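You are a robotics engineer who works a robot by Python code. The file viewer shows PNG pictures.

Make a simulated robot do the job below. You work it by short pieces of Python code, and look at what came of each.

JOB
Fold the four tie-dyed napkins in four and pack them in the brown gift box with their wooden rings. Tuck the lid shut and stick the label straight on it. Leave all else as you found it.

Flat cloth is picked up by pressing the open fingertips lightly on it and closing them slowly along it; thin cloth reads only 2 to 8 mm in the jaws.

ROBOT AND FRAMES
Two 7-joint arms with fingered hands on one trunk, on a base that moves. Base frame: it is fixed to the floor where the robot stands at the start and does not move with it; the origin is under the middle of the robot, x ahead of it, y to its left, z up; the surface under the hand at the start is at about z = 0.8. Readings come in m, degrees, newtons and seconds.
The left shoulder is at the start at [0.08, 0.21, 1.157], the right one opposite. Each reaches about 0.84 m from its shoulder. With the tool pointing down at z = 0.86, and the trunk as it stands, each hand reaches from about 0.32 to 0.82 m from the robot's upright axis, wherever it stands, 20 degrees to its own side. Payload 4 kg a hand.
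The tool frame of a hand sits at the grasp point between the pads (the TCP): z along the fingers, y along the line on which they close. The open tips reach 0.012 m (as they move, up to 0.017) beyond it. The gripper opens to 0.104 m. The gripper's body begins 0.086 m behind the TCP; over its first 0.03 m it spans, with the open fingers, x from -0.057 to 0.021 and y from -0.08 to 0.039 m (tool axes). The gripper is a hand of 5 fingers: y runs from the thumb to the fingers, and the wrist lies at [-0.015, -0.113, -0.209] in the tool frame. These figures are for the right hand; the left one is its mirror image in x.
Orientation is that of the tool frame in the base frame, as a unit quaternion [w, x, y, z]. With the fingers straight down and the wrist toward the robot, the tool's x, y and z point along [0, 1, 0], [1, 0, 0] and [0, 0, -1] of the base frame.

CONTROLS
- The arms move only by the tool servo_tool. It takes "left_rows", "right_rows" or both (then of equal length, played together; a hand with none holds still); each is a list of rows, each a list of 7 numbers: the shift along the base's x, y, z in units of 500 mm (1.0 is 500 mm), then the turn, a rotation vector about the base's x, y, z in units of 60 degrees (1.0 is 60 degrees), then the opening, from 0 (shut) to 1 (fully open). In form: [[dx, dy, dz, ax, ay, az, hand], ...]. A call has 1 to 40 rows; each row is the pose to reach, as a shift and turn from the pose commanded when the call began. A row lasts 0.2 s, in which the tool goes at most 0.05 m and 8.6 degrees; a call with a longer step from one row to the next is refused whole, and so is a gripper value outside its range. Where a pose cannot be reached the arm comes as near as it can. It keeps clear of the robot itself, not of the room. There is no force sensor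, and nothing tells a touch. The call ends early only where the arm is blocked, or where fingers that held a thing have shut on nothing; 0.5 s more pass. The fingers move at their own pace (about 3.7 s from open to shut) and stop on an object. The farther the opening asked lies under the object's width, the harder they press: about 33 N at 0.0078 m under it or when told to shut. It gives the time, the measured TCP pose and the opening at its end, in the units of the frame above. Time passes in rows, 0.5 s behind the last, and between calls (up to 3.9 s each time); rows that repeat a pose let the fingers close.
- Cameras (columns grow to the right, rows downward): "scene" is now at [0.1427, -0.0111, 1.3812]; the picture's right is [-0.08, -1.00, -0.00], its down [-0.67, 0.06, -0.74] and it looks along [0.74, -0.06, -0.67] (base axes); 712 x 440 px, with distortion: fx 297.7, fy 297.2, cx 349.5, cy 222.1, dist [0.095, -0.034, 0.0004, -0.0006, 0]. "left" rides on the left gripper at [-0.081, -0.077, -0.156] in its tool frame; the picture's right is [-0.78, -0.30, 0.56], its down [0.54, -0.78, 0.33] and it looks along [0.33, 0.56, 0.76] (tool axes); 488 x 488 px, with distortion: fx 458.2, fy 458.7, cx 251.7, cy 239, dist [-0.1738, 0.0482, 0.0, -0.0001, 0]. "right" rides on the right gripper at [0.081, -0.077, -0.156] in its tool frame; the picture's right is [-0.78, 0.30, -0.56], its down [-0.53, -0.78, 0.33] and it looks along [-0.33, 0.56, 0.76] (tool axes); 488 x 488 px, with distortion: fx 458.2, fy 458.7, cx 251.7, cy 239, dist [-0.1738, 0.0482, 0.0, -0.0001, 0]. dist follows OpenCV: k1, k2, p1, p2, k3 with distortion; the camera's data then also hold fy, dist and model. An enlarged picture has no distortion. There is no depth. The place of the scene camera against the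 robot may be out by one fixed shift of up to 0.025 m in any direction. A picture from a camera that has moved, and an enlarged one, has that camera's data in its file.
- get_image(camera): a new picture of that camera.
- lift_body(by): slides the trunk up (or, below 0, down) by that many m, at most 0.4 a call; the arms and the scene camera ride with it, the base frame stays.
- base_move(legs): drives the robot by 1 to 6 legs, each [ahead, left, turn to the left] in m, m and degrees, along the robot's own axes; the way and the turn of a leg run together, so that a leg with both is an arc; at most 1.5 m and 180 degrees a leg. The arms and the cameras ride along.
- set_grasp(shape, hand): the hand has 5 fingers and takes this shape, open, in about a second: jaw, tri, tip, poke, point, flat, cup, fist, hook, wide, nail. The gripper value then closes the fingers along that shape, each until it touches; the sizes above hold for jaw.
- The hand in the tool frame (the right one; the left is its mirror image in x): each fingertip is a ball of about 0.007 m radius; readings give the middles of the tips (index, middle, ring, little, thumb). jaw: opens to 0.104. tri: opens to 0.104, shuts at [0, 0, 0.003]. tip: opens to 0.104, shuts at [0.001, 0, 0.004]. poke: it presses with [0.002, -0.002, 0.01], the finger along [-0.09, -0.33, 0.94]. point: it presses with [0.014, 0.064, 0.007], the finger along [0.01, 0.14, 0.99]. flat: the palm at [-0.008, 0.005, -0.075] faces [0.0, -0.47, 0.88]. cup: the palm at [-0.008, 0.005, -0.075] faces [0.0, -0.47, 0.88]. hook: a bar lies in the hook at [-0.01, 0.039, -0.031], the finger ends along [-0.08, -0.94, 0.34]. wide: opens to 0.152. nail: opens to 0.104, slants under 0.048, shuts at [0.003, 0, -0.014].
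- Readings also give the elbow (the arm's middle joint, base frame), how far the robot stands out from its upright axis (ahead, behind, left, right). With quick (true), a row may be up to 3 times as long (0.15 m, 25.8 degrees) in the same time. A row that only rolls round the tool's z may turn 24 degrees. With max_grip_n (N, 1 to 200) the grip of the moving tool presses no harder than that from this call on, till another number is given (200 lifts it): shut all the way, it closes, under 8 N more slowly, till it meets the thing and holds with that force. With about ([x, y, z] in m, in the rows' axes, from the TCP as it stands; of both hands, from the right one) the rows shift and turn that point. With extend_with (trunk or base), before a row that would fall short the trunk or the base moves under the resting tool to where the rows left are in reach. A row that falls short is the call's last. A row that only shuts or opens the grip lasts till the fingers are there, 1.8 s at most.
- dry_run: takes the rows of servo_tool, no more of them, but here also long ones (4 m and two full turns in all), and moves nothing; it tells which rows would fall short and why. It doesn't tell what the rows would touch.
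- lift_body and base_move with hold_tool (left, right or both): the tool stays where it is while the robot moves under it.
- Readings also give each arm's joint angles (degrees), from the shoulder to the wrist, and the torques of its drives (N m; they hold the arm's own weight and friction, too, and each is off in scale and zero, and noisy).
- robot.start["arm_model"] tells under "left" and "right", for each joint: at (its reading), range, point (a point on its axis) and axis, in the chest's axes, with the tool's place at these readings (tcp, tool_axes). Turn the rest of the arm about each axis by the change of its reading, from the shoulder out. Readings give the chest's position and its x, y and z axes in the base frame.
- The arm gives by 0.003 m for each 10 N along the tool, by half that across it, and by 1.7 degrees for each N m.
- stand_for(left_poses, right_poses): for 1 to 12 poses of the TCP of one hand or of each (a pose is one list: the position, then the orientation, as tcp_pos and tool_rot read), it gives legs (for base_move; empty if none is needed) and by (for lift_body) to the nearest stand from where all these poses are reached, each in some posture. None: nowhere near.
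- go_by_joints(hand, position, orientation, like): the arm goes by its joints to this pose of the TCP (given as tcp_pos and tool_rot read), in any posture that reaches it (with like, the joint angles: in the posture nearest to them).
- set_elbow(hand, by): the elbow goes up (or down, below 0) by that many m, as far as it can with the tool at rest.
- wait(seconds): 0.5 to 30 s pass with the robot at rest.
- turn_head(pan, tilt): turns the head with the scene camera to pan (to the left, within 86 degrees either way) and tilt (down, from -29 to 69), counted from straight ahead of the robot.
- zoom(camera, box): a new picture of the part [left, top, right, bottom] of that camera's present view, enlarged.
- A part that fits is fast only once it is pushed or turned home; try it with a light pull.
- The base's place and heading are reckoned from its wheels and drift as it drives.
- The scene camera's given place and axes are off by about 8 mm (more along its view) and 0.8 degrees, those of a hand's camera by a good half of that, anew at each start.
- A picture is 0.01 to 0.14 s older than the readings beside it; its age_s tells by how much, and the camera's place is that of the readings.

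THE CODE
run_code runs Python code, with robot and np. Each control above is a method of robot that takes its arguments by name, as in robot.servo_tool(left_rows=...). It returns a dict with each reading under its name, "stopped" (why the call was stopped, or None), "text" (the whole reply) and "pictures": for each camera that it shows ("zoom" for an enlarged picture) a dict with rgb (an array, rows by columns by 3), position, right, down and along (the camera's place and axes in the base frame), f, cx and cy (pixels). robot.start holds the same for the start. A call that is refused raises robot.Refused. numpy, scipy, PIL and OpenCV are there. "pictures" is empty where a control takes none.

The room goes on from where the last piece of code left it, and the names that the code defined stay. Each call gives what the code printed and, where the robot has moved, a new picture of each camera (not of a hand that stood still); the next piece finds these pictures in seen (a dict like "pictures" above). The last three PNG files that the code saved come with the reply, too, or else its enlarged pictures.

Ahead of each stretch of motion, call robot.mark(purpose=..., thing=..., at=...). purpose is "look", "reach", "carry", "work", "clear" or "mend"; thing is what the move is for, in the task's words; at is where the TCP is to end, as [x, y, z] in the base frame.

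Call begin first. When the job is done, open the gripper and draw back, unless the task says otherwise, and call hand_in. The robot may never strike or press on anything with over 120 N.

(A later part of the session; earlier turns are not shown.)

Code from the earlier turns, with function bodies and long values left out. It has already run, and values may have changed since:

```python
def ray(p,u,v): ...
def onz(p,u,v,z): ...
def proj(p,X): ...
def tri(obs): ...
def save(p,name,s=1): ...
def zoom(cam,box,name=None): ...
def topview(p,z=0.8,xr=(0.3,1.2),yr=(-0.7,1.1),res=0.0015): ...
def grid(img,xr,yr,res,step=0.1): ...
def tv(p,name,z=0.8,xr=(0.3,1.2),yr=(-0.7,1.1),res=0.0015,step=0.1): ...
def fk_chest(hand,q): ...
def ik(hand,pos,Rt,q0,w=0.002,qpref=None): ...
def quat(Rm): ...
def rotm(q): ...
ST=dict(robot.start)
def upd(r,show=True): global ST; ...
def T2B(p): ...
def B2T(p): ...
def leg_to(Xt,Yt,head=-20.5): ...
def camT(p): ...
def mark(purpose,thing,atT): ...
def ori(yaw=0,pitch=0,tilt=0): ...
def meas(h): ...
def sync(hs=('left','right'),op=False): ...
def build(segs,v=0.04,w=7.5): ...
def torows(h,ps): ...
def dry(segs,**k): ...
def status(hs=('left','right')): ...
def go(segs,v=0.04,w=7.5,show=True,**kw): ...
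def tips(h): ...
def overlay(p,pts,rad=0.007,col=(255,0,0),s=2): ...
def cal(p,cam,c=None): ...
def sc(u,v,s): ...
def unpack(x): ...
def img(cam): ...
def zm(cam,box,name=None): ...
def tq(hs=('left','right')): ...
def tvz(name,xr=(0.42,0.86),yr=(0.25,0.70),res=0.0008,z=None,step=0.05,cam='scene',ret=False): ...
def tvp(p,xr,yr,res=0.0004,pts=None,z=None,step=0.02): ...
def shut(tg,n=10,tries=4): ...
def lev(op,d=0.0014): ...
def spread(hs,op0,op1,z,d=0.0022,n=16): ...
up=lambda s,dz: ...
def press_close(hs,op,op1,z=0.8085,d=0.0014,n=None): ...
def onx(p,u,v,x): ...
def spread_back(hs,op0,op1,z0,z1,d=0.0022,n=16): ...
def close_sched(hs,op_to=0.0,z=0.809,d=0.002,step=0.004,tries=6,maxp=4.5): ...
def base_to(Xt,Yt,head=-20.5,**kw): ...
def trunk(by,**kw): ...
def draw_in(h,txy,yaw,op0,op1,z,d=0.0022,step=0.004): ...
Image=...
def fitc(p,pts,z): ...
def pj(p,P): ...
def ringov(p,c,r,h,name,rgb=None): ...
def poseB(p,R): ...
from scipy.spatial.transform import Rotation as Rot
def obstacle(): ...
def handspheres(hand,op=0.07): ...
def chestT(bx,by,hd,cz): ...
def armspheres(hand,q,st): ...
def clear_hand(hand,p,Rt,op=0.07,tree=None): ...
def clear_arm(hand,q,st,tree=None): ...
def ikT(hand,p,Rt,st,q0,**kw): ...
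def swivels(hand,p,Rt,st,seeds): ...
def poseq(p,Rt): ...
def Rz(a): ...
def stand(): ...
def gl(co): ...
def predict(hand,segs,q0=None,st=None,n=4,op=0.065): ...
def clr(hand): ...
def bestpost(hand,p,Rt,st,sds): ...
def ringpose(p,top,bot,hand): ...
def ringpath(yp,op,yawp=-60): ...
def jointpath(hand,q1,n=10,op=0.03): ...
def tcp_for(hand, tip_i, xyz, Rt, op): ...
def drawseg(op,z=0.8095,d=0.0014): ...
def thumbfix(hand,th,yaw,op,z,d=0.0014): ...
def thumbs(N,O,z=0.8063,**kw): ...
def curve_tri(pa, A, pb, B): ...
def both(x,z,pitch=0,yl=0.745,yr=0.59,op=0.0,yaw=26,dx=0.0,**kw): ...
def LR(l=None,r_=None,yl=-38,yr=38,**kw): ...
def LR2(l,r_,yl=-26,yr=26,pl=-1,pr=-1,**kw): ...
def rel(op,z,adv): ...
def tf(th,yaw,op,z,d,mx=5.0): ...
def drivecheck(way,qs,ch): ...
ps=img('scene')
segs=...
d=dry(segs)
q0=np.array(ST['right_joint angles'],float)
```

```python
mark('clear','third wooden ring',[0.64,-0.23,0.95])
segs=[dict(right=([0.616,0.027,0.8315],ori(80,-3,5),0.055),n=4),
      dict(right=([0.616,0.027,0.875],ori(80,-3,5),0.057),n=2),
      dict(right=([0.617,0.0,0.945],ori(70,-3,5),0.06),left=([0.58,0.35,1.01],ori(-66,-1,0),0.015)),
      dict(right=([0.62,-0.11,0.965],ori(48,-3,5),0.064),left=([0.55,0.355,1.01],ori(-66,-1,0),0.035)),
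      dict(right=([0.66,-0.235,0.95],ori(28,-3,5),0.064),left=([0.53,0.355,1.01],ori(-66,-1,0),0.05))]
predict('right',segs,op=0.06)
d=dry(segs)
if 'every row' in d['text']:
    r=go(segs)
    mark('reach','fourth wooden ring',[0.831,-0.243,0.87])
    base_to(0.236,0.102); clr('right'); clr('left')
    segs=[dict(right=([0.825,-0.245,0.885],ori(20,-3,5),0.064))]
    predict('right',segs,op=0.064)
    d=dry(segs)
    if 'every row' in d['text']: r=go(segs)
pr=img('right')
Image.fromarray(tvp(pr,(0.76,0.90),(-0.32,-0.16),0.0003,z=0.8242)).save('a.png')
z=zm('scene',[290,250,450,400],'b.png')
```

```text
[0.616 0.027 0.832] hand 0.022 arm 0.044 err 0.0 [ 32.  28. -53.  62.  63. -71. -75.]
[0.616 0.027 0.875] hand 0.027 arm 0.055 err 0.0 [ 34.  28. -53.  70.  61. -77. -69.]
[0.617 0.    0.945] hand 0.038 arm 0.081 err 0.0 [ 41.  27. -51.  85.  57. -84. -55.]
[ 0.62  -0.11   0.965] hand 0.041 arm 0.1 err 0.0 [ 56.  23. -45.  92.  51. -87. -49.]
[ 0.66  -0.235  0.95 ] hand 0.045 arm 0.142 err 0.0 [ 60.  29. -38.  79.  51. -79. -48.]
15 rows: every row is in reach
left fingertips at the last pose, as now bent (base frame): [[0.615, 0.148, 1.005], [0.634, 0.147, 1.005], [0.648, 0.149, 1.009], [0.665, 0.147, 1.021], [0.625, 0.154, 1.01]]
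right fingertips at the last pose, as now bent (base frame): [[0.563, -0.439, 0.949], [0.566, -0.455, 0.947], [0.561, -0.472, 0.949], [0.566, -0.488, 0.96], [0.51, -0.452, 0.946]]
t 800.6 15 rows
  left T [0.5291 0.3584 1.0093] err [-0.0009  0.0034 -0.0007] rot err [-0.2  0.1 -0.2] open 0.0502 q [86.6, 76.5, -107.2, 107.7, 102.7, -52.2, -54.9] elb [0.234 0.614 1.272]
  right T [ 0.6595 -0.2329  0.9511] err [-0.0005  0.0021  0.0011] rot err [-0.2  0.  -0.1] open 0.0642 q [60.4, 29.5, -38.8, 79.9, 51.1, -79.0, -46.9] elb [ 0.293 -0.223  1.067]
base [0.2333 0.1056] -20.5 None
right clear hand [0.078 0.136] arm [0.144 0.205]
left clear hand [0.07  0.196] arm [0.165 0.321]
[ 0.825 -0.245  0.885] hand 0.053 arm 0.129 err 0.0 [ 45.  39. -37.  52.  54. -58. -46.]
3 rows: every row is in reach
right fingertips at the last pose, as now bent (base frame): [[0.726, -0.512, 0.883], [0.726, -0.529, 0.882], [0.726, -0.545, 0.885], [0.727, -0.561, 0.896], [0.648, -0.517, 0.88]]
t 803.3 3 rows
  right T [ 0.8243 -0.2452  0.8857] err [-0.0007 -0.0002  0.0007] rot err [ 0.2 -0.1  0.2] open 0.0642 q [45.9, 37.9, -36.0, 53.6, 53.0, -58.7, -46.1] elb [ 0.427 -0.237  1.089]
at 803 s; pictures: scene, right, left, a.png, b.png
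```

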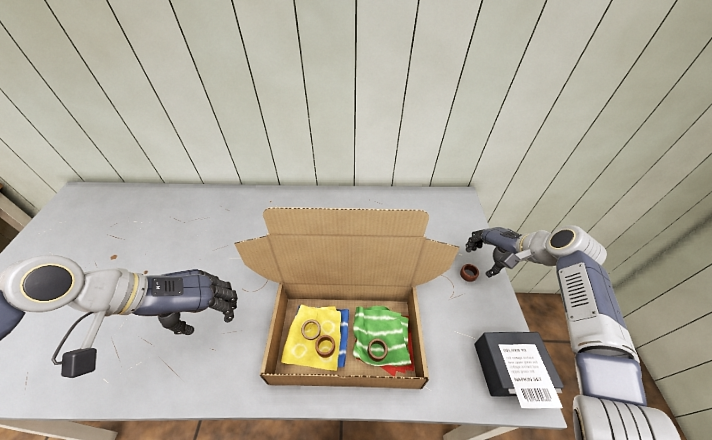

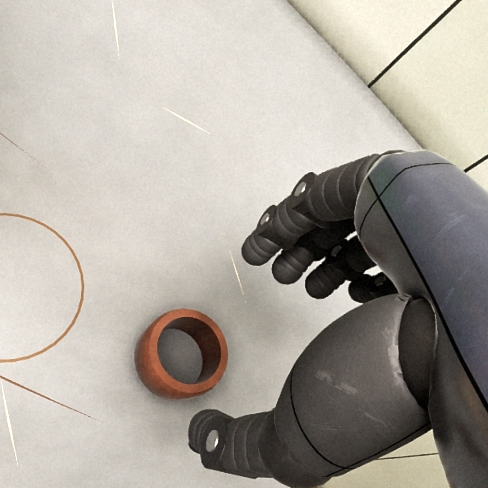

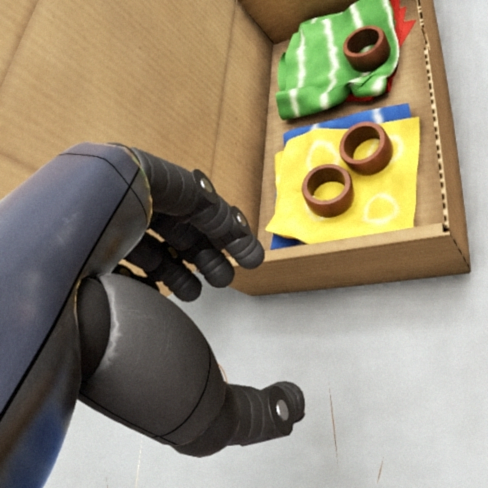

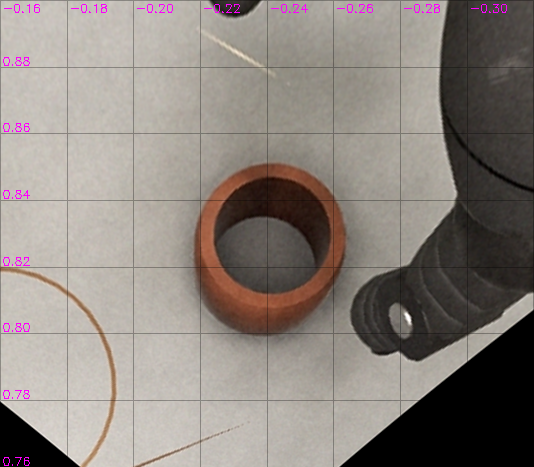

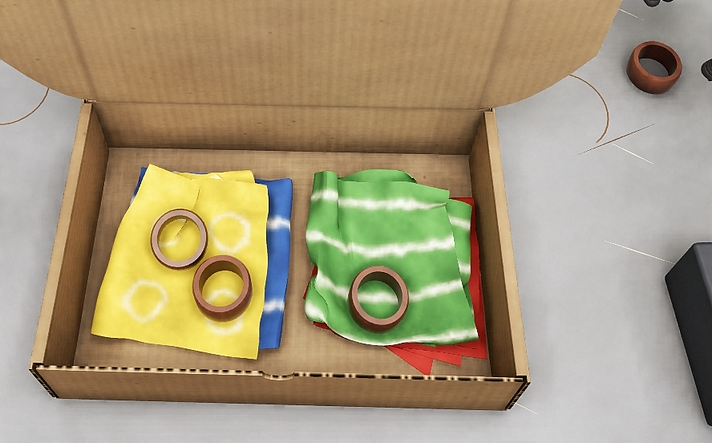

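```python
r4=[0.830,-0.2415]
mark('reach','fourth wooden ring',r4+[0.8175])
segs=[dict(right=(r4+[0.845],ori(20,-3,5),0.064),n=2),dict(right=(r4+[0.8172],ori(20,-3,5),0.064),n=2),
      dict(right=(r4+[0.8172],ori(20,-3,5),0.037),n=2)]
d=dry(segs)
if 'every row' in d['text']:
    r=go(segs)
    if 0.036<ST['right_opening']<0.047:
        mark('carry','fourth wooden ring to the box',[0.667,0.022,0.831])
        segs=[dict(right=([0.82,-0.243,0.865],ori(20,-3,5),0.037),n=2),
              dict(right=([0.71,-0.235,0.94],ori(35,-3,5),0.037)),
              dict(right=([0.64,-0.12,0.965],ori(58,-3,5),0.037)),
              dict(right=([0.65,-0.005,0.945],ori(76,-3,5),0.037)),
              dict(right=([0.664,0.022,0.89],ori(80,-3,5),0.037))]
        predict('right',segs,op=0.04)
        d=dry(segs)
        if 'every row' in d['text']: r=go(segs)
q=tvz('a.png',xr=(0.54,0.76),yr=(-0.08,0.16),res=0.0003,step=0.02,z=0.838)
pr=img('right'); Image.fromarray(tvp(pr,(0.54,0.76),(-0.08,0.16),0.0003,z=0.838)).save('b.png')
```

```text
6 rows: every row is in reach
right fingertips at the last pose, as now bent (base frame): [[0.732, -0.51, 0.815], [0.732, -0.527, 0.815], [0.732, -0.544, 0.817], [0.733, -0.56, 0.828], [0.654, -0.516, 0.812]]
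t 806.6 6 rows
  right T [ 0.8293 -0.2417  0.8177] err [-0.0007 -0.0002  0.0005] rot err [ 0.1 -0.2  0.2] open 0.0388 q [39.8, 38.8, -33.1, 37.3, 59.4, -48.5, -57.8] elb [ 0.443 -0.226  1.092]
[ 0.82  -0.243  0.865] hand 0.05 arm 0.127 err 0.0 [ 44.  37. -35.  50.  54. -56. -49.]
[ 0.71  -0.235  0.94 ] hand 0.072 arm 0.13 err 0.0 [ 62.  27. -37.  80.  53. -84. -56.]
[ 0.64  -0.12   0.965] hand 0.027 arm 0.11 err 0.0 [ 63.  17. -44.  98.  52. -99. -62.]
[ 0.65  -0.005  0.945] hand 0.027 arm 0.051 err 0.0 [ 46.  21. -52.  92.  55. -91. -60.]
[0.664 0.022 0.89 ] hand 0.014 arm 0.03 err 0.0 [ 39.  22. -53.  79.  57. -82. -67.]
15 rows: every row is in reach
right fingertips at the last pose, as now bent (base frame): [[0.638, -0.184, 0.888], [0.652, -0.194, 0.887], [0.664, -0.206, 0.889], [0.679, -0.214, 0.9], [0.616, -0.234, 0.886]]
t 810.7 15 rows
  right T [0.664  0.0222 0.8901] err [-0.      0.0002  0.0001] rot err [ 0.   0.3 -0. ] open 0.0374 q [40.4, 22.8, -55.7, 80.2, 57.3, -80.9, -65.9] elb [ 0.386 -0.188  1.055]
at 811 s; pictures: scene, right, a.png, b.png
```

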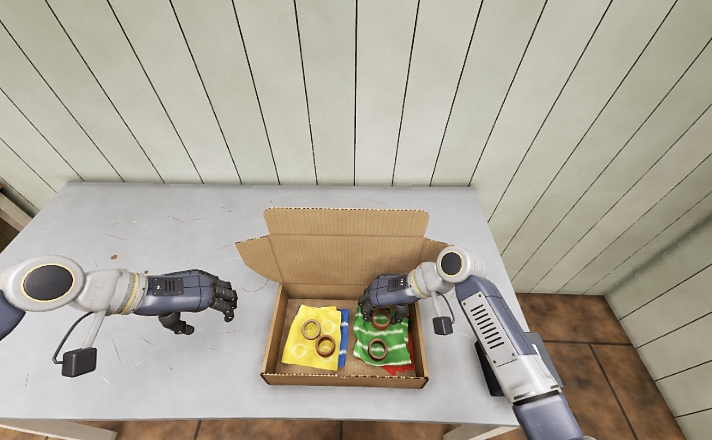

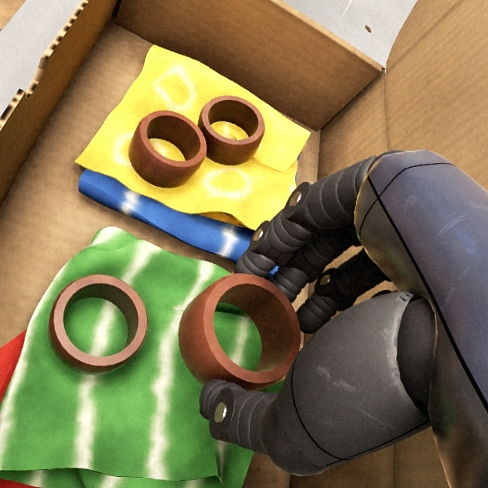

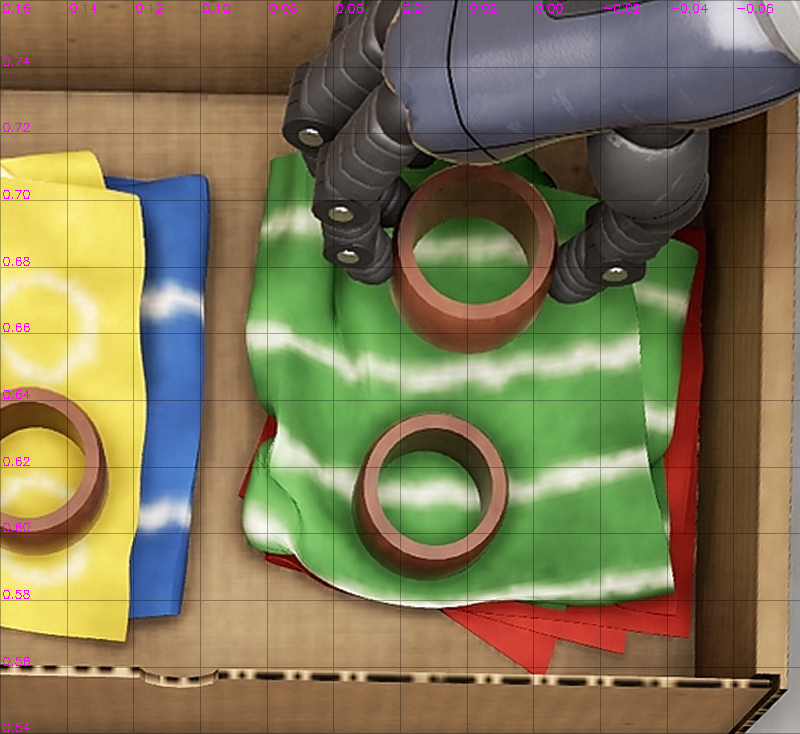

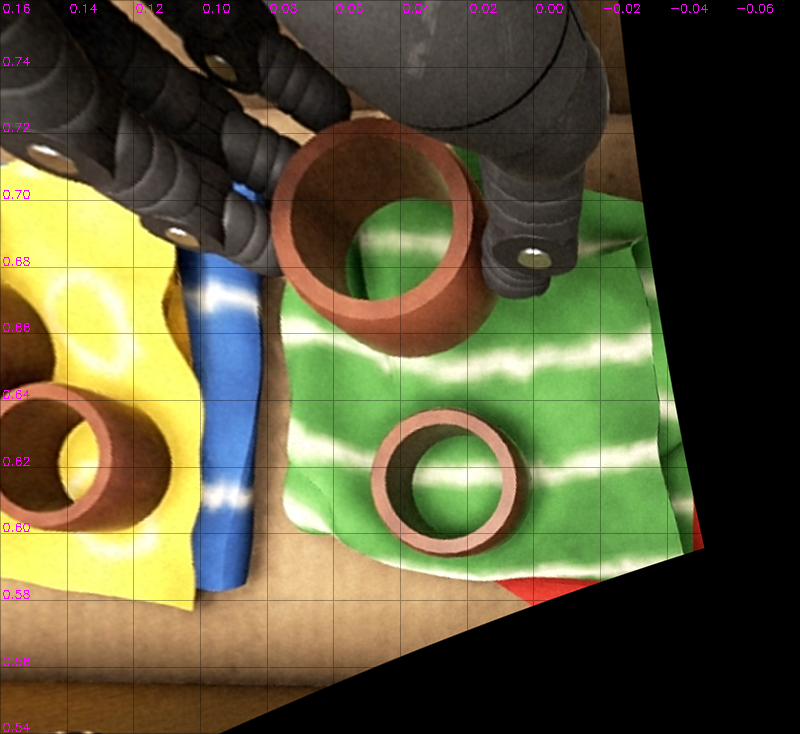

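```python
segs=[dict(right=([0.666,0.02,0.848],ori(80,-3,5),0.037),n=2),dict(right=([0.666,0.02,0.832],ori(80,-3,5),0.037),n=2)]
d=dry(segs)
if 'every row' in d['text']:
    r=go(segs)
    mark('clear','fourth wooden ring',[0.62,-0.13,1.0])
    segs=[dict(right=([0.666,0.02,0.8325],ori(80,-3,5),0.054),n=4),
          dict(right=([0.664,0.02,0.875],ori(80,-3,5),0.055),n=2),
          dict(right=([0.64,-0.01,0.95],ori(74,-3,3),0.055)),
          dict(right=([0.61,-0.15,1.01],ori(60,-3,0),0.05))]
    predict('right',segs,op=0.055)
    d=dry(segs)
    if 'every row' in d['text']: r=go(segs)
z=zm('scene',[225,195,470,400],'a.png')
```

```text
4 rows: every row is in reach
right fingertips at the last pose, as now bent (base frame): [[0.64, -0.187, 0.83], [0.653, -0.197, 0.829], [0.665, -0.21, 0.831], [0.68, -0.217, 0.842], [0.617, -0.237, 0.828]]
t 812.0 4 rows
  right T [0.6666 0.0196 0.8326] err [ 0.0006 -0.0004  0.0006] rot err [ 0.1 -0.  -0. ] open 0.0384 q [38.5, 21.5, -55.1, 69.7, 58.0, -73.7, -74.5] elb [ 0.384 -0.181  1.053]
[0.666 0.02  0.832] hand 0.012 arm 0.028 err 0.0 [ 38.  22. -55.  69.  58. -74. -75.]
[0.664 0.02  0.875] hand 0.012 arm 0.028 err 0.0 [ 40.  22. -55.  77.  57. -79. -69.]
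[ 0.64 -0.01  0.95] hand 0.02 arm 0.039 err 0.0 [ 50.  17. -53.  97.  52. -92. -61.]
[ 0.61 -0.15  1.01] hand 0.046 arm 0.088 err 0.0 [  70.   17.  -42.  108.   55. -108.  -64.]
13 rows: every row is in reach
right fingertips at the last pose, as now bent (base frame): [[0.537, -0.331, 1.008], [0.546, -0.346, 1.008], [0.552, -0.361, 1.011], [0.563, -0.373, 1.023], [0.498, -0.371, 1.006]]
t 816.5 13 rows
  right T [ 0.6104 -0.1498  1.0098] err [ 0.0004  0.0002 -0.0002] rot err [ 0.  -0.1  0.2] open 0.0498 q [70.0, 16.2, -42.4, 109.0, 54.9, -108.1, -64.2] elb [ 0.328 -0.176  1.044]
at 817 s; pictures: scene, right, a.png
```

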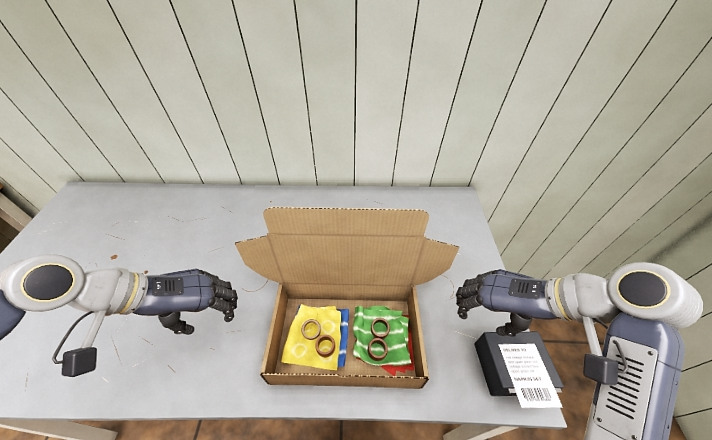

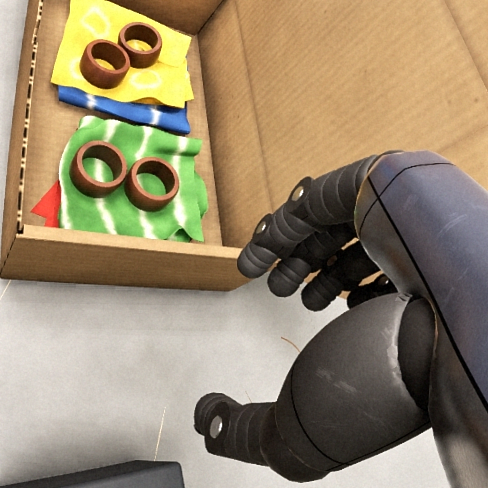

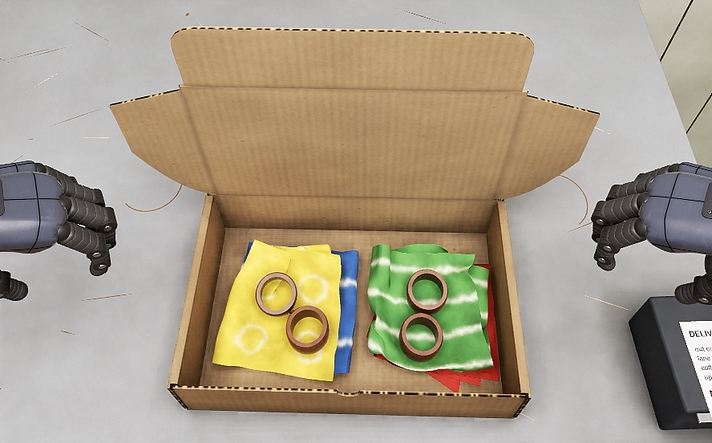

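```python
pl=img('left'); pr=img('right'); ps2=img('scene')
Image.fromarray(np.hstack([pl['rgb'],pr['rgb']])).resize((1464,732)).save('a.png')
zL=zm('scene',[228,198,338,298],'b.png'); zR=zm('scene',[365,198,475,298],'c.png')
```

```text
at 817 s; pictures: a.png, b.png, c.png
```

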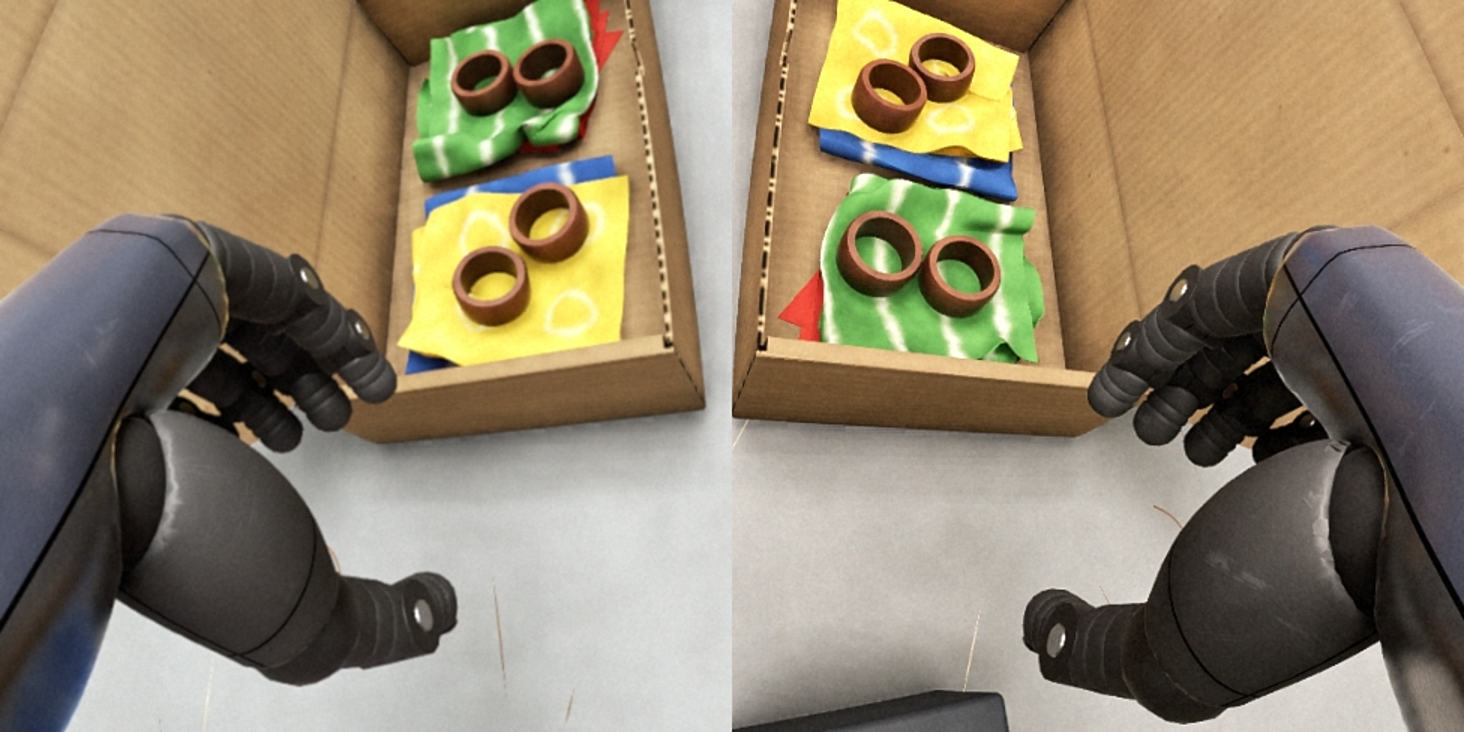

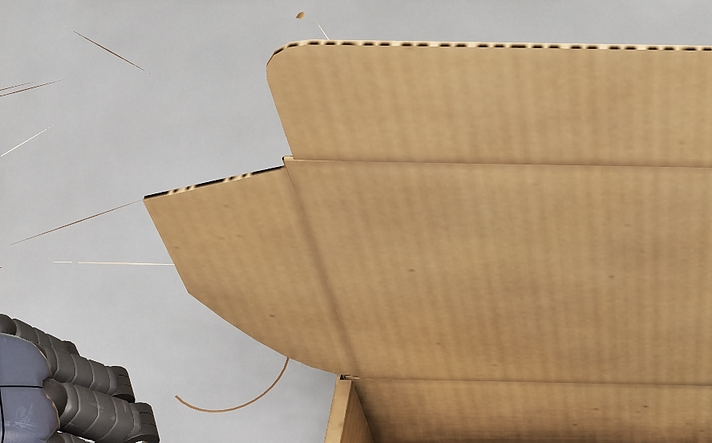

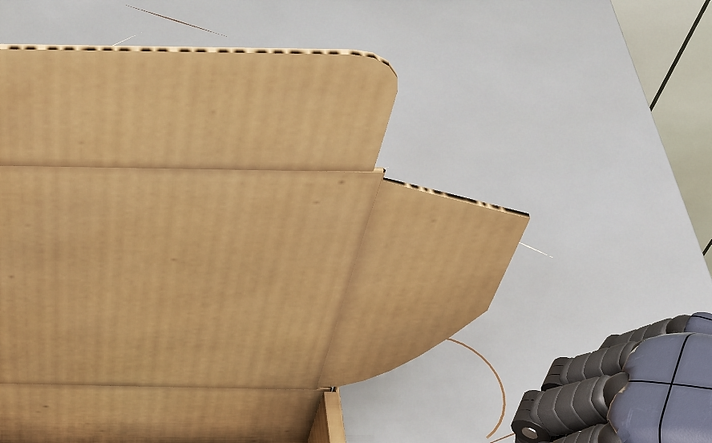

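```python
ptsL={'flap top corner':(143,199),'flap low corner':(188,293),'flap root top':(283,167),'crease top':(285,158),'tuck root':(294,159),'tuck top':(310,42),'curve1':(240,330),'curve2':(290,358),'hinge':(341,377),'crease mid':(318,268)}
ptsR={'flap top corner':(529,216),'flap low corner':(490,310),'flap root top':(384,179),'crease top':(383,171),'tuck root':(374,170),'tuck top':(355,54),'curve1':(447,341),'curve2':(390,371),'hinge':(335,389),'crease mid':(350,280)}
for k,uv in ptsL.items(): print('L',k,np.round(onx(zL,*uv,0.746),4))
for k,uv in ptsR.items(): print('R',k,np.round(onx(zR,*uv,0.741),4))
im=Image.fromarray(ps['rgb']).crop((235,170,465,270)).resize((1380,600),Image.BICUBIC); im.save('a.png')
q=tvz('b.png',xr=(0.50,0.80),yr=(-0.12,0.32),res=0.0004,step=0.02,z=0.897)
```

```text
L flap top corner [0.746  0.328  1.0634]
L flap low corner [0.746  0.3285 0.9831]
L flap root top [0.746  0.2582 1.0879]
L crease top [0.746  0.256  1.0944]
L tuck root [0.746  0.2521 1.0937]
L tuck top [0.746  0.2303 1.1696]
L curve1 [0.746  0.3106 0.9471]
L curve2 [0.746  0.2901 0.9178]
L hinge [0.746 0.266 0.897]
L crease mid [0.746  0.258  1.0065]
R flap top corner [ 0.741  -0.126   1.0601]
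R flap low corner [ 0.741  -0.1288  0.9787]
R flap root top [ 0.741  -0.0541  1.0877]
R crease top [ 0.741  -0.0525  1.0935]
R tuck root [ 0.741  -0.0484  1.0942]
R tuck top [ 0.741  -0.0267  1.1694]
R curve1 [ 0.741  -0.1141  0.9479]
R curve2 [ 0.741  -0.0906  0.916 ]
R hinge [ 0.741  -0.0641  0.8956]
R crease mid [ 0.741  -0.0532  1.0058]
at 817 s; pictures: a.png, b.png
```

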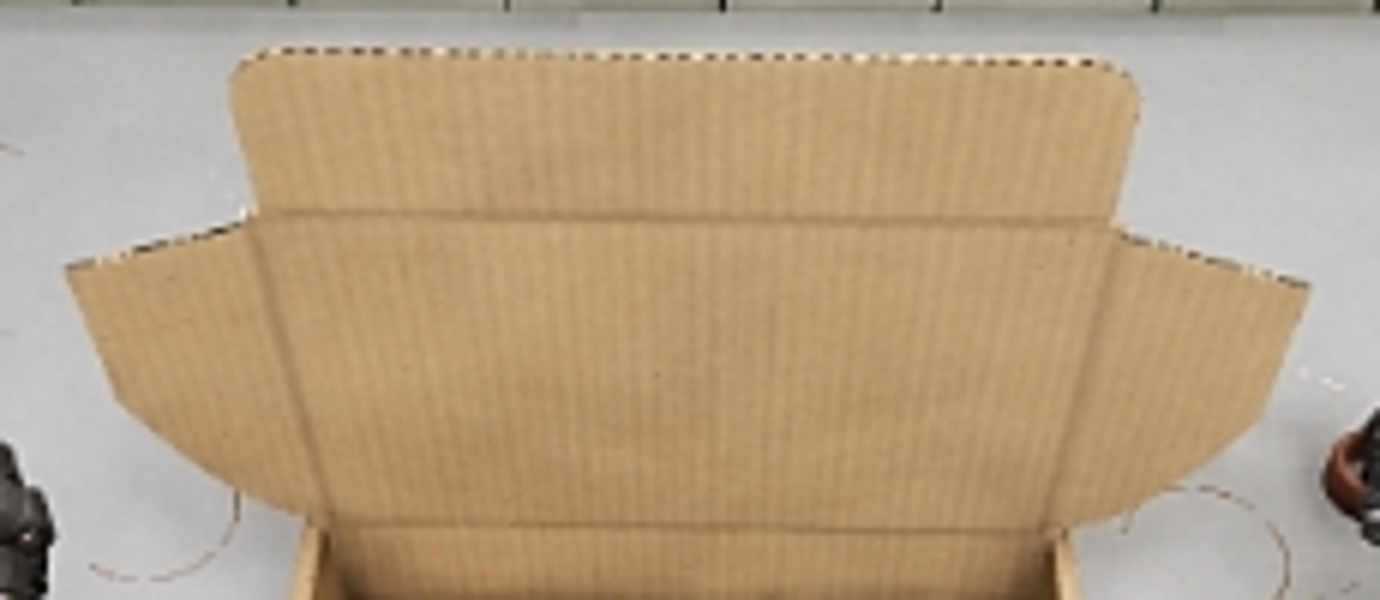

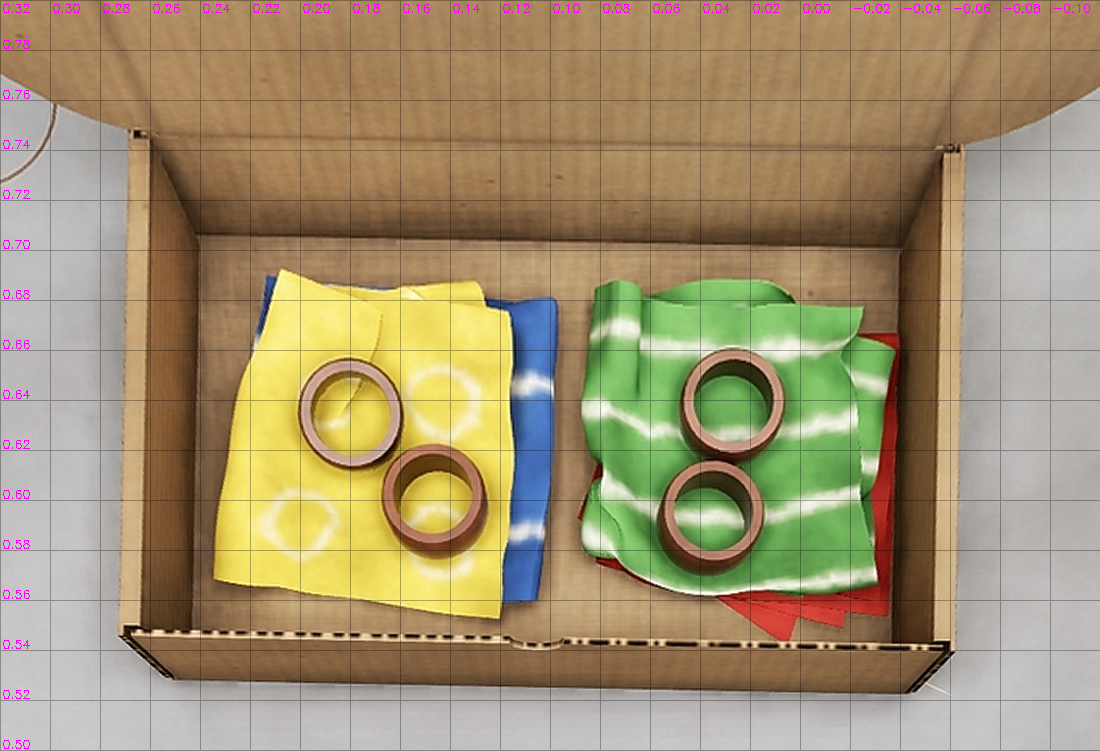

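```python
print(tri([(ps,246.2,214.7),(zL,143,199)]),tri([(ps,453.2,217.7),(zR,529,216)]))
HB=np.array([0.7448,0.1025,0.897]); BYAW=-1.0   # hinge centre (mid-plane of the board)
def boxpt(x,y,z): return HB+Rz(BYAW)@np.array([x,y,z])
def flap_pose(h,phi,yaw,r=0.045,z=1.045,tilt=40,back=0.0,off=0.0):
    s=1 if h=='left' else -1; a=np.radians(phi)
    e=np.array([-np.sin(a),s*np.cos(a),0]); n=np.array([np.cos(a),s*np.sin(a),0])
    q=np.array([0,s*0.1555,z-0.897])+e*r+n*off
    Rm=ori(BYAW+s*yaw,0,-s*tilt); p=boxpt(*q)-Rm[:,2]*back
    return p,Rm
def FP(phi,yaw,op,n=None,**k):
    d={h:(*flap_pose(h,phi,yaw,**k),op) for h in ('left','right')}
    if n: d['n']=n
    return d
print(Rz(10))
app=[dict(left=([0.675,0.385,1.10],ori(-28,0,-22),0.045),right=([0.67,-0.18,1.10],ori(26,0,22),0.045)),FP(0,0,0.045,back=0.075)]
fold=[FP(0,0,0.045),FP(30,32,0.005),FP(60,55,0.005),FP(90,70,0.02),FP(115,75,0.03)]
for h in ('left','right'): predict(h,app+fold,op=0.03)
d=dry(app+fold)
```

```text
(array([0.7508, 0.3308, 1.0565]), [0.0004, 0.0004]) (array([ 0.7442, -0.1279,  1.0556]), [0.0001, 0.0001])
[[ 0.9848 -0.1736  0.    ]
 [ 0.1736  0.9848  0.    ]
 [ 0.      0.      1.    ]]
[0.675 0.385 1.1  ] hand 0.056 arm 0.167 err 0.0 [ 82.  86. -97.  97. 118. -53. -18.]
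[0.749 0.351 1.102] hand 0.025 arm 0.159 err 0.0 [  76.   84. -102.   94.  117.  -33.   11.]
[0.748 0.303 1.045] hand 0.014 arm 0.092 err 0.0 [  70.   81. -112.   95.  109.  -20.   18.]
[0.726 0.297 1.045] hand -0.01 arm 0.097 err 0.0 [  84.   47. -103.  117.   22.  -52.   85.]
[0.709 0.281 1.045] hand -0.004 arm 0.128 err 0.0 [  80.   27. -107.  122.  -13.  -78.  105.]
[0.703 0.259 1.045] hand 0.015 arm 0.132 err 0.0 [ 55.  15. -91. 117. -33. -93. 113.]
[0.706 0.24  1.045] hand 0.021 arm 0.127 err 0.0 [  34.   20.  -80.  113.  -33. -103.  123.]
[ 0.67 -0.18  1.1 ] hand 0.06 arm 0.172 err 0.0 [  59.   37.  -31.   98.   65. -107.  -16.]
[ 0.74  -0.146  1.102] hand 0.024 arm 0.16 err 0.0 [ 52.  31. -27.  96.  59. -89.   9.]
[ 0.741 -0.098  1.045] hand 0.008 arm 0.095 err 0.0 [ 49.  21. -31.  97.  52. -81.   6.]
[ 0.719 -0.092  1.045] hand -0.008 arm 0.101 err 0.0 [ 46.  -0. -34. 118.  17. -68.  36.]
[ 0.703 -0.075  1.045] hand 0.003 arm 0.135 err 0.0 [ 39.  -9. -47. 123. -24. -67.  73.]
[ 0.697 -0.052  1.045] hand 0.022 arm 0.138 err 0.0 [ 32.  -0. -60. 118. -43. -86. 103.]
[ 0.702 -0.033  1.045] hand 0.027 arm 0.13 err 0.0 [ 23.  10. -62. 113. -42. -98. 116.]
25 rows: every row is in reach
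left fingertips at the last pose, as now bent (base frame): [[0.77, -0.001, 1.046], [0.76, 0.007, 1.035], [0.748, 0.017, 1.027], [0.734, 0.029, 1.027], [0.726, -0.051, 1.042]]
right fingertips at the last pose, as now bent (base frame): [[0.649, -0.309, 1.046], [0.636, -0.308, 1.035], [0.621, -0.307, 1.028], [0.601, -0.307, 1.028], [0.651, -0.244, 1.043]]
at 817 s; pictures: scene
```

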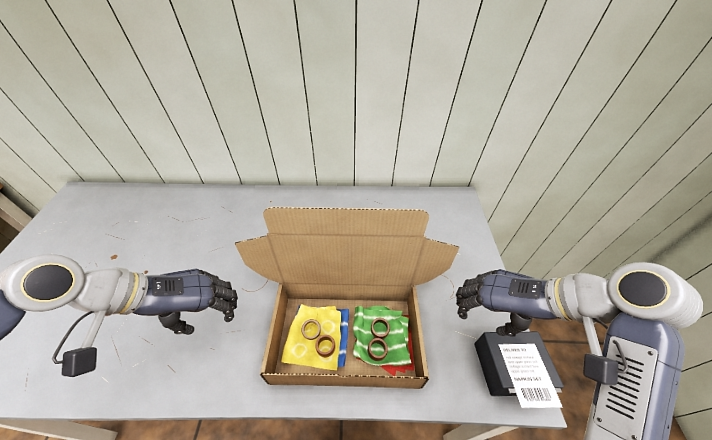

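```python
mark('reach','side flaps of the lid',list(flap_pose('left',0,0,back=0.05)[0]))
segs=[app[0],FP(0,0,0.045,back=0.075),FP(0,0,0.045,back=0.05)]
d=dry(segs)
if 'every row' in d['text']: r=go(segs)
pl=img('left'); pr=img('right')
Image.fromarray(np.hstack([pl['rgb'],pr['rgb']])).resize((1464,732)).save('a.png')
z=zm('scene',[205,175,495,400],'b.png')
```

```text
12 rows: every row is in reach
left fingertips at the last pose, as now bent (base frame): [[0.846, 0.033, 1.084], [0.85, 0.046, 1.073], [0.857, 0.06, 1.065], [0.866, 0.076, 1.066], [0.786, 0.063, 1.08]]
right fingertips at the last pose, as now bent (base frame): [[0.68, -0.386, 1.084], [0.676, -0.398, 1.073], [0.671, -0.412, 1.066], [0.666, -0.431, 1.066], [0.618, -0.367, 1.081]]
t 820.0 12 rows
  left T [0.748  0.3359 1.0836] err [-0.0008  0.0008  0.0003] rot err [0.3 0.1 0.1] open 0.045 q [75.7, 82.4, -104.1, 95.3, 112.8, -30.3, 13.4] elb [0.369 0.608 1.302]
  right T [ 0.7403 -0.1301  1.0835] err [-0.0004  0.      0.0002] rot err [ 0.  -0.2 -0.1] open 0.0448 q [51.9, 27.3, -29.5, 98.1, 56.7, -86.5, 8.9] elb [ 0.384 -0.208  1.062]
at 820 s; pictures: scene, right, left, a.png, b.png
```

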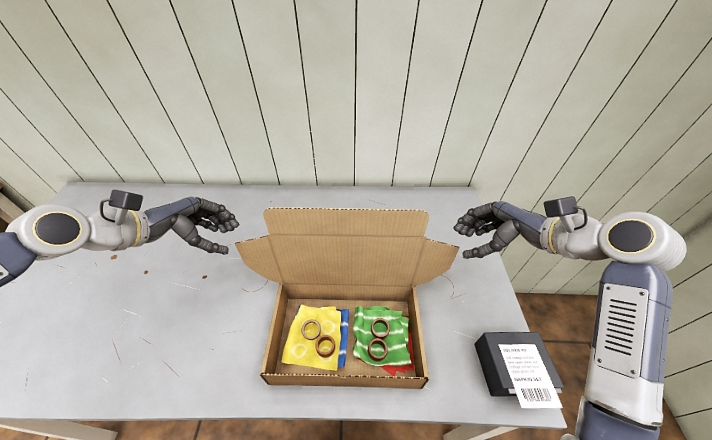

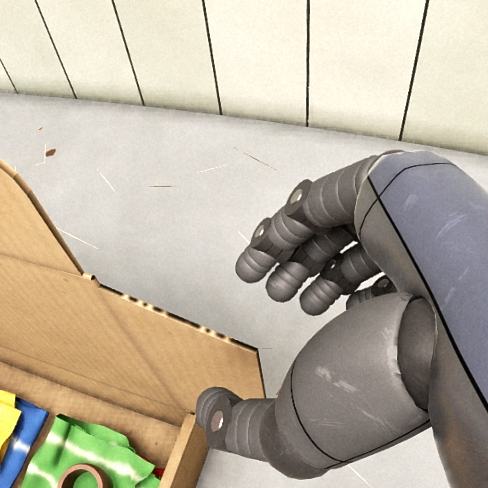

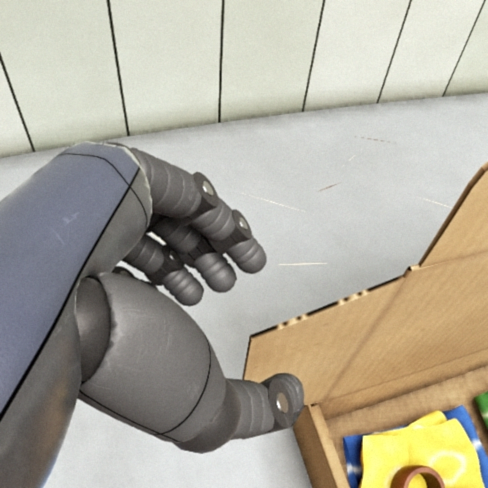

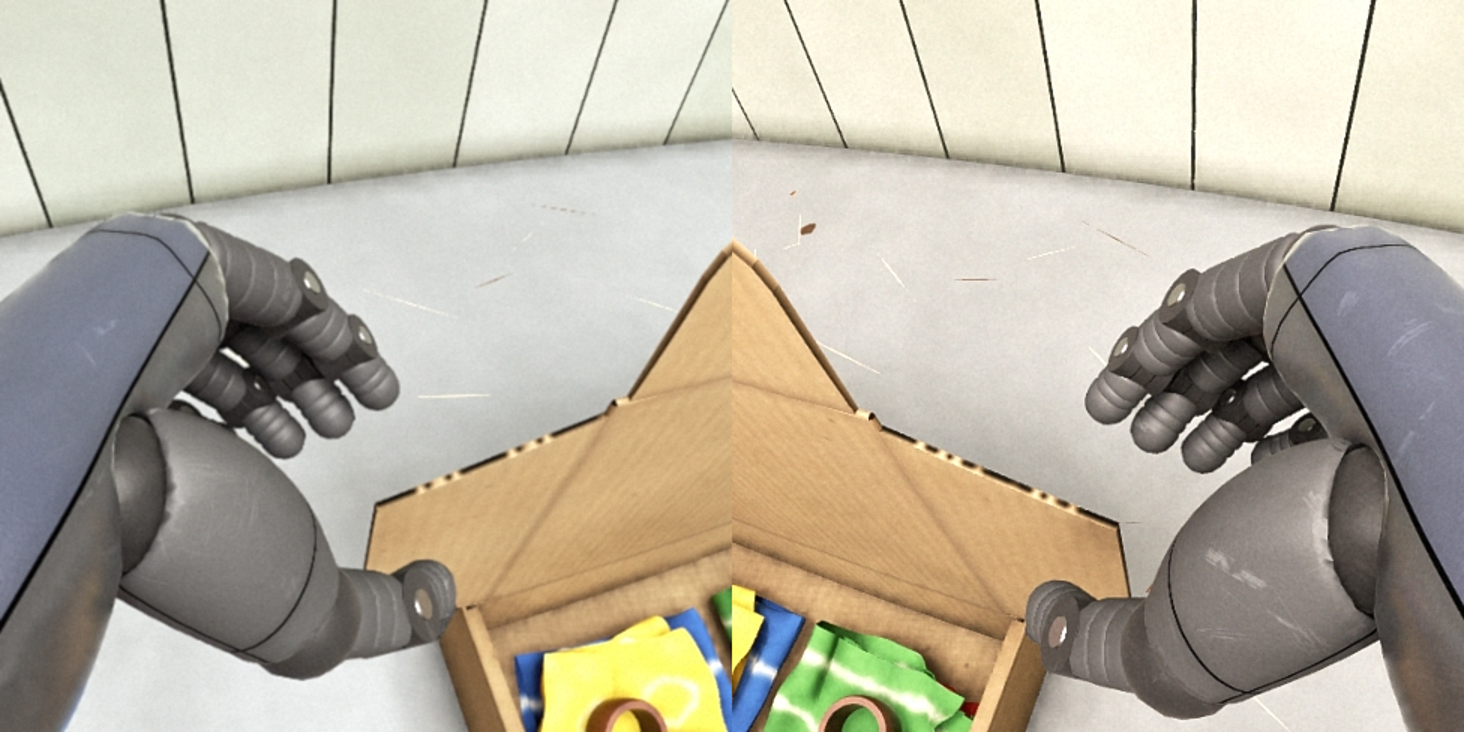

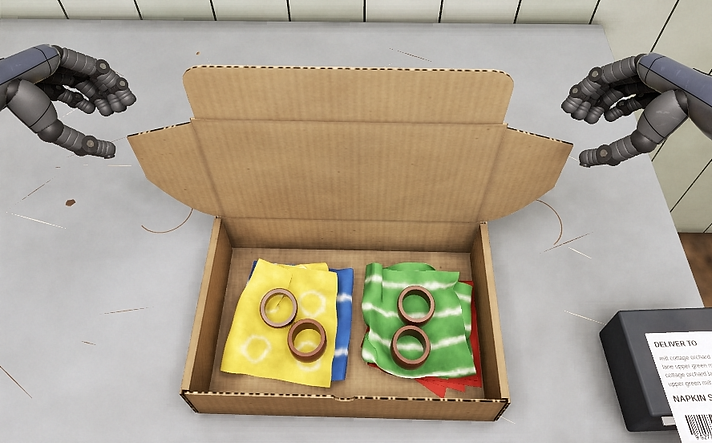

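```python
print('L corner',tri([(pl,251,336),(zL,143.5,197.5)]))
print('L root',tri([(pl,404,276),(zL,283,166)]))
print('L hinge',tri([(pl,313,404),(zL,341,376)]))
print('R corner',tri([(pr,257,349.5),(zR,529,214.5)]))
print('R root',tri([(pr,100,284),(zR,384,178)]))
print('R hinge',tri([(pr,193,413),(zR,334,388)]))
print(boxpt(0,0.1555,0),boxpt(0,-0.1555,0),boxpt(0,0.226,0),boxpt(0,-0.226,0))
```

```text
L corner (array([0.7544, 0.333 , 1.053 ]), [0.0, 0.0])
L root (array([0.7519, 0.2609, 1.0806]), [0.0002, 0.0002])
L hinge (array([0.7515, 0.2687, 0.8876]), [0.0003, 0.0003])
R corner (array([ 0.7458, -0.1295,  1.0531]), [0.001, 0.001])
R root (array([ 0.7467, -0.0567,  1.0797]), [0.0008, 0.0008])
R hinge (array([ 0.7442, -0.066 ,  0.8883]), [0.0014, 0.0014])
[0.7475 0.258  0.897 ] [ 0.7421 -0.053   0.897 ] [0.7487 0.3285 0.897 ] [ 0.7409 -0.1235  0.897 ]
at 820 s; pictures: none, as the robot has not moved
```

```python
HB=np.array([0.749,0.1025,0.889]); BYAW=-1.0; HW=0.158
def flap_pose(h,phi,yaw,r=0.046,s=0.147,tilt=40,back=0.0,off=0.0,th=0.0,pitch=0.0):
    """phi: flap fold, th: lid closing angle, s: distance from the hinge along the lid"""
    sg=1 if h=='left' else -1; a=np.radians(phi)
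    e=np.array([-np.sin(a),sg*np.cos(a),0]); n=np.array([np.cos(a),sg*np.sin(a),0])
    q=np.array([0,sg*HW,s])+e*r+n*off
    q=Rot.from_euler('y',-th,degrees=True).as_matrix()@q
    Rm=ori(BYAW+sg*yaw,pitch,-sg*tilt); p=boxpt(*q)-Rm[:,2]*back
    return p,Rm
pl0,pr0=pl,pr
mark('reach','side flaps of the lid',list(flap_pose('left',0,0)[0]))
segs=[FP(0,0,0.024,n=5)]
d=dry(segs)
if 'every row' in d['text']: r=go(segs)
pl=img('left'); pr=img('right')
Image.fromarray(np.hstack([pl['rgb'],pr['rgb']])).resize((1464,732)).save('a.png')
z=zm('scene',[205,175,495,400],'b.png')
```

```text
5 rows: every row is in reach
left fingertips at the last pose, as now bent (base frame): [[0.837, 0.006, 1.037], [0.842, 0.018, 1.026], [0.847, 0.032, 1.019], [0.857, 0.049, 1.018], [0.782, 0.033, 1.034]]
right fingertips at the last pose, as now bent (base frame): [[0.692, -0.36, 1.037], [0.688, -0.372, 1.026], [0.683, -0.386, 1.019], [0.678, -0.406, 1.019], [0.634, -0.342, 1.034]]
t 822.0 5 rows
  left T [0.7523 0.3066 1.0363] err [-0.0003  0.0001  0.0003] rot err [0.3 0.1 0.1] open 0.0232 q [70.8, 78.5, -110.5, 93.4, 107.3, -22.3, 16.4] elb [0.394 0.599 1.284]
  right T [ 0.7453 -0.1015  1.0362] err [-0.0002 -0.0001  0.0002] rot err [ 0.  -0.2 -0. ] open 0.0234 q [49.8, 20.7, -31.9, 96.1, 52.6, -79.3, 5.0] elb [ 0.366 -0.182  1.05 ]
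at 822 s; pictures: scene, right, left, a.png, b.png
```

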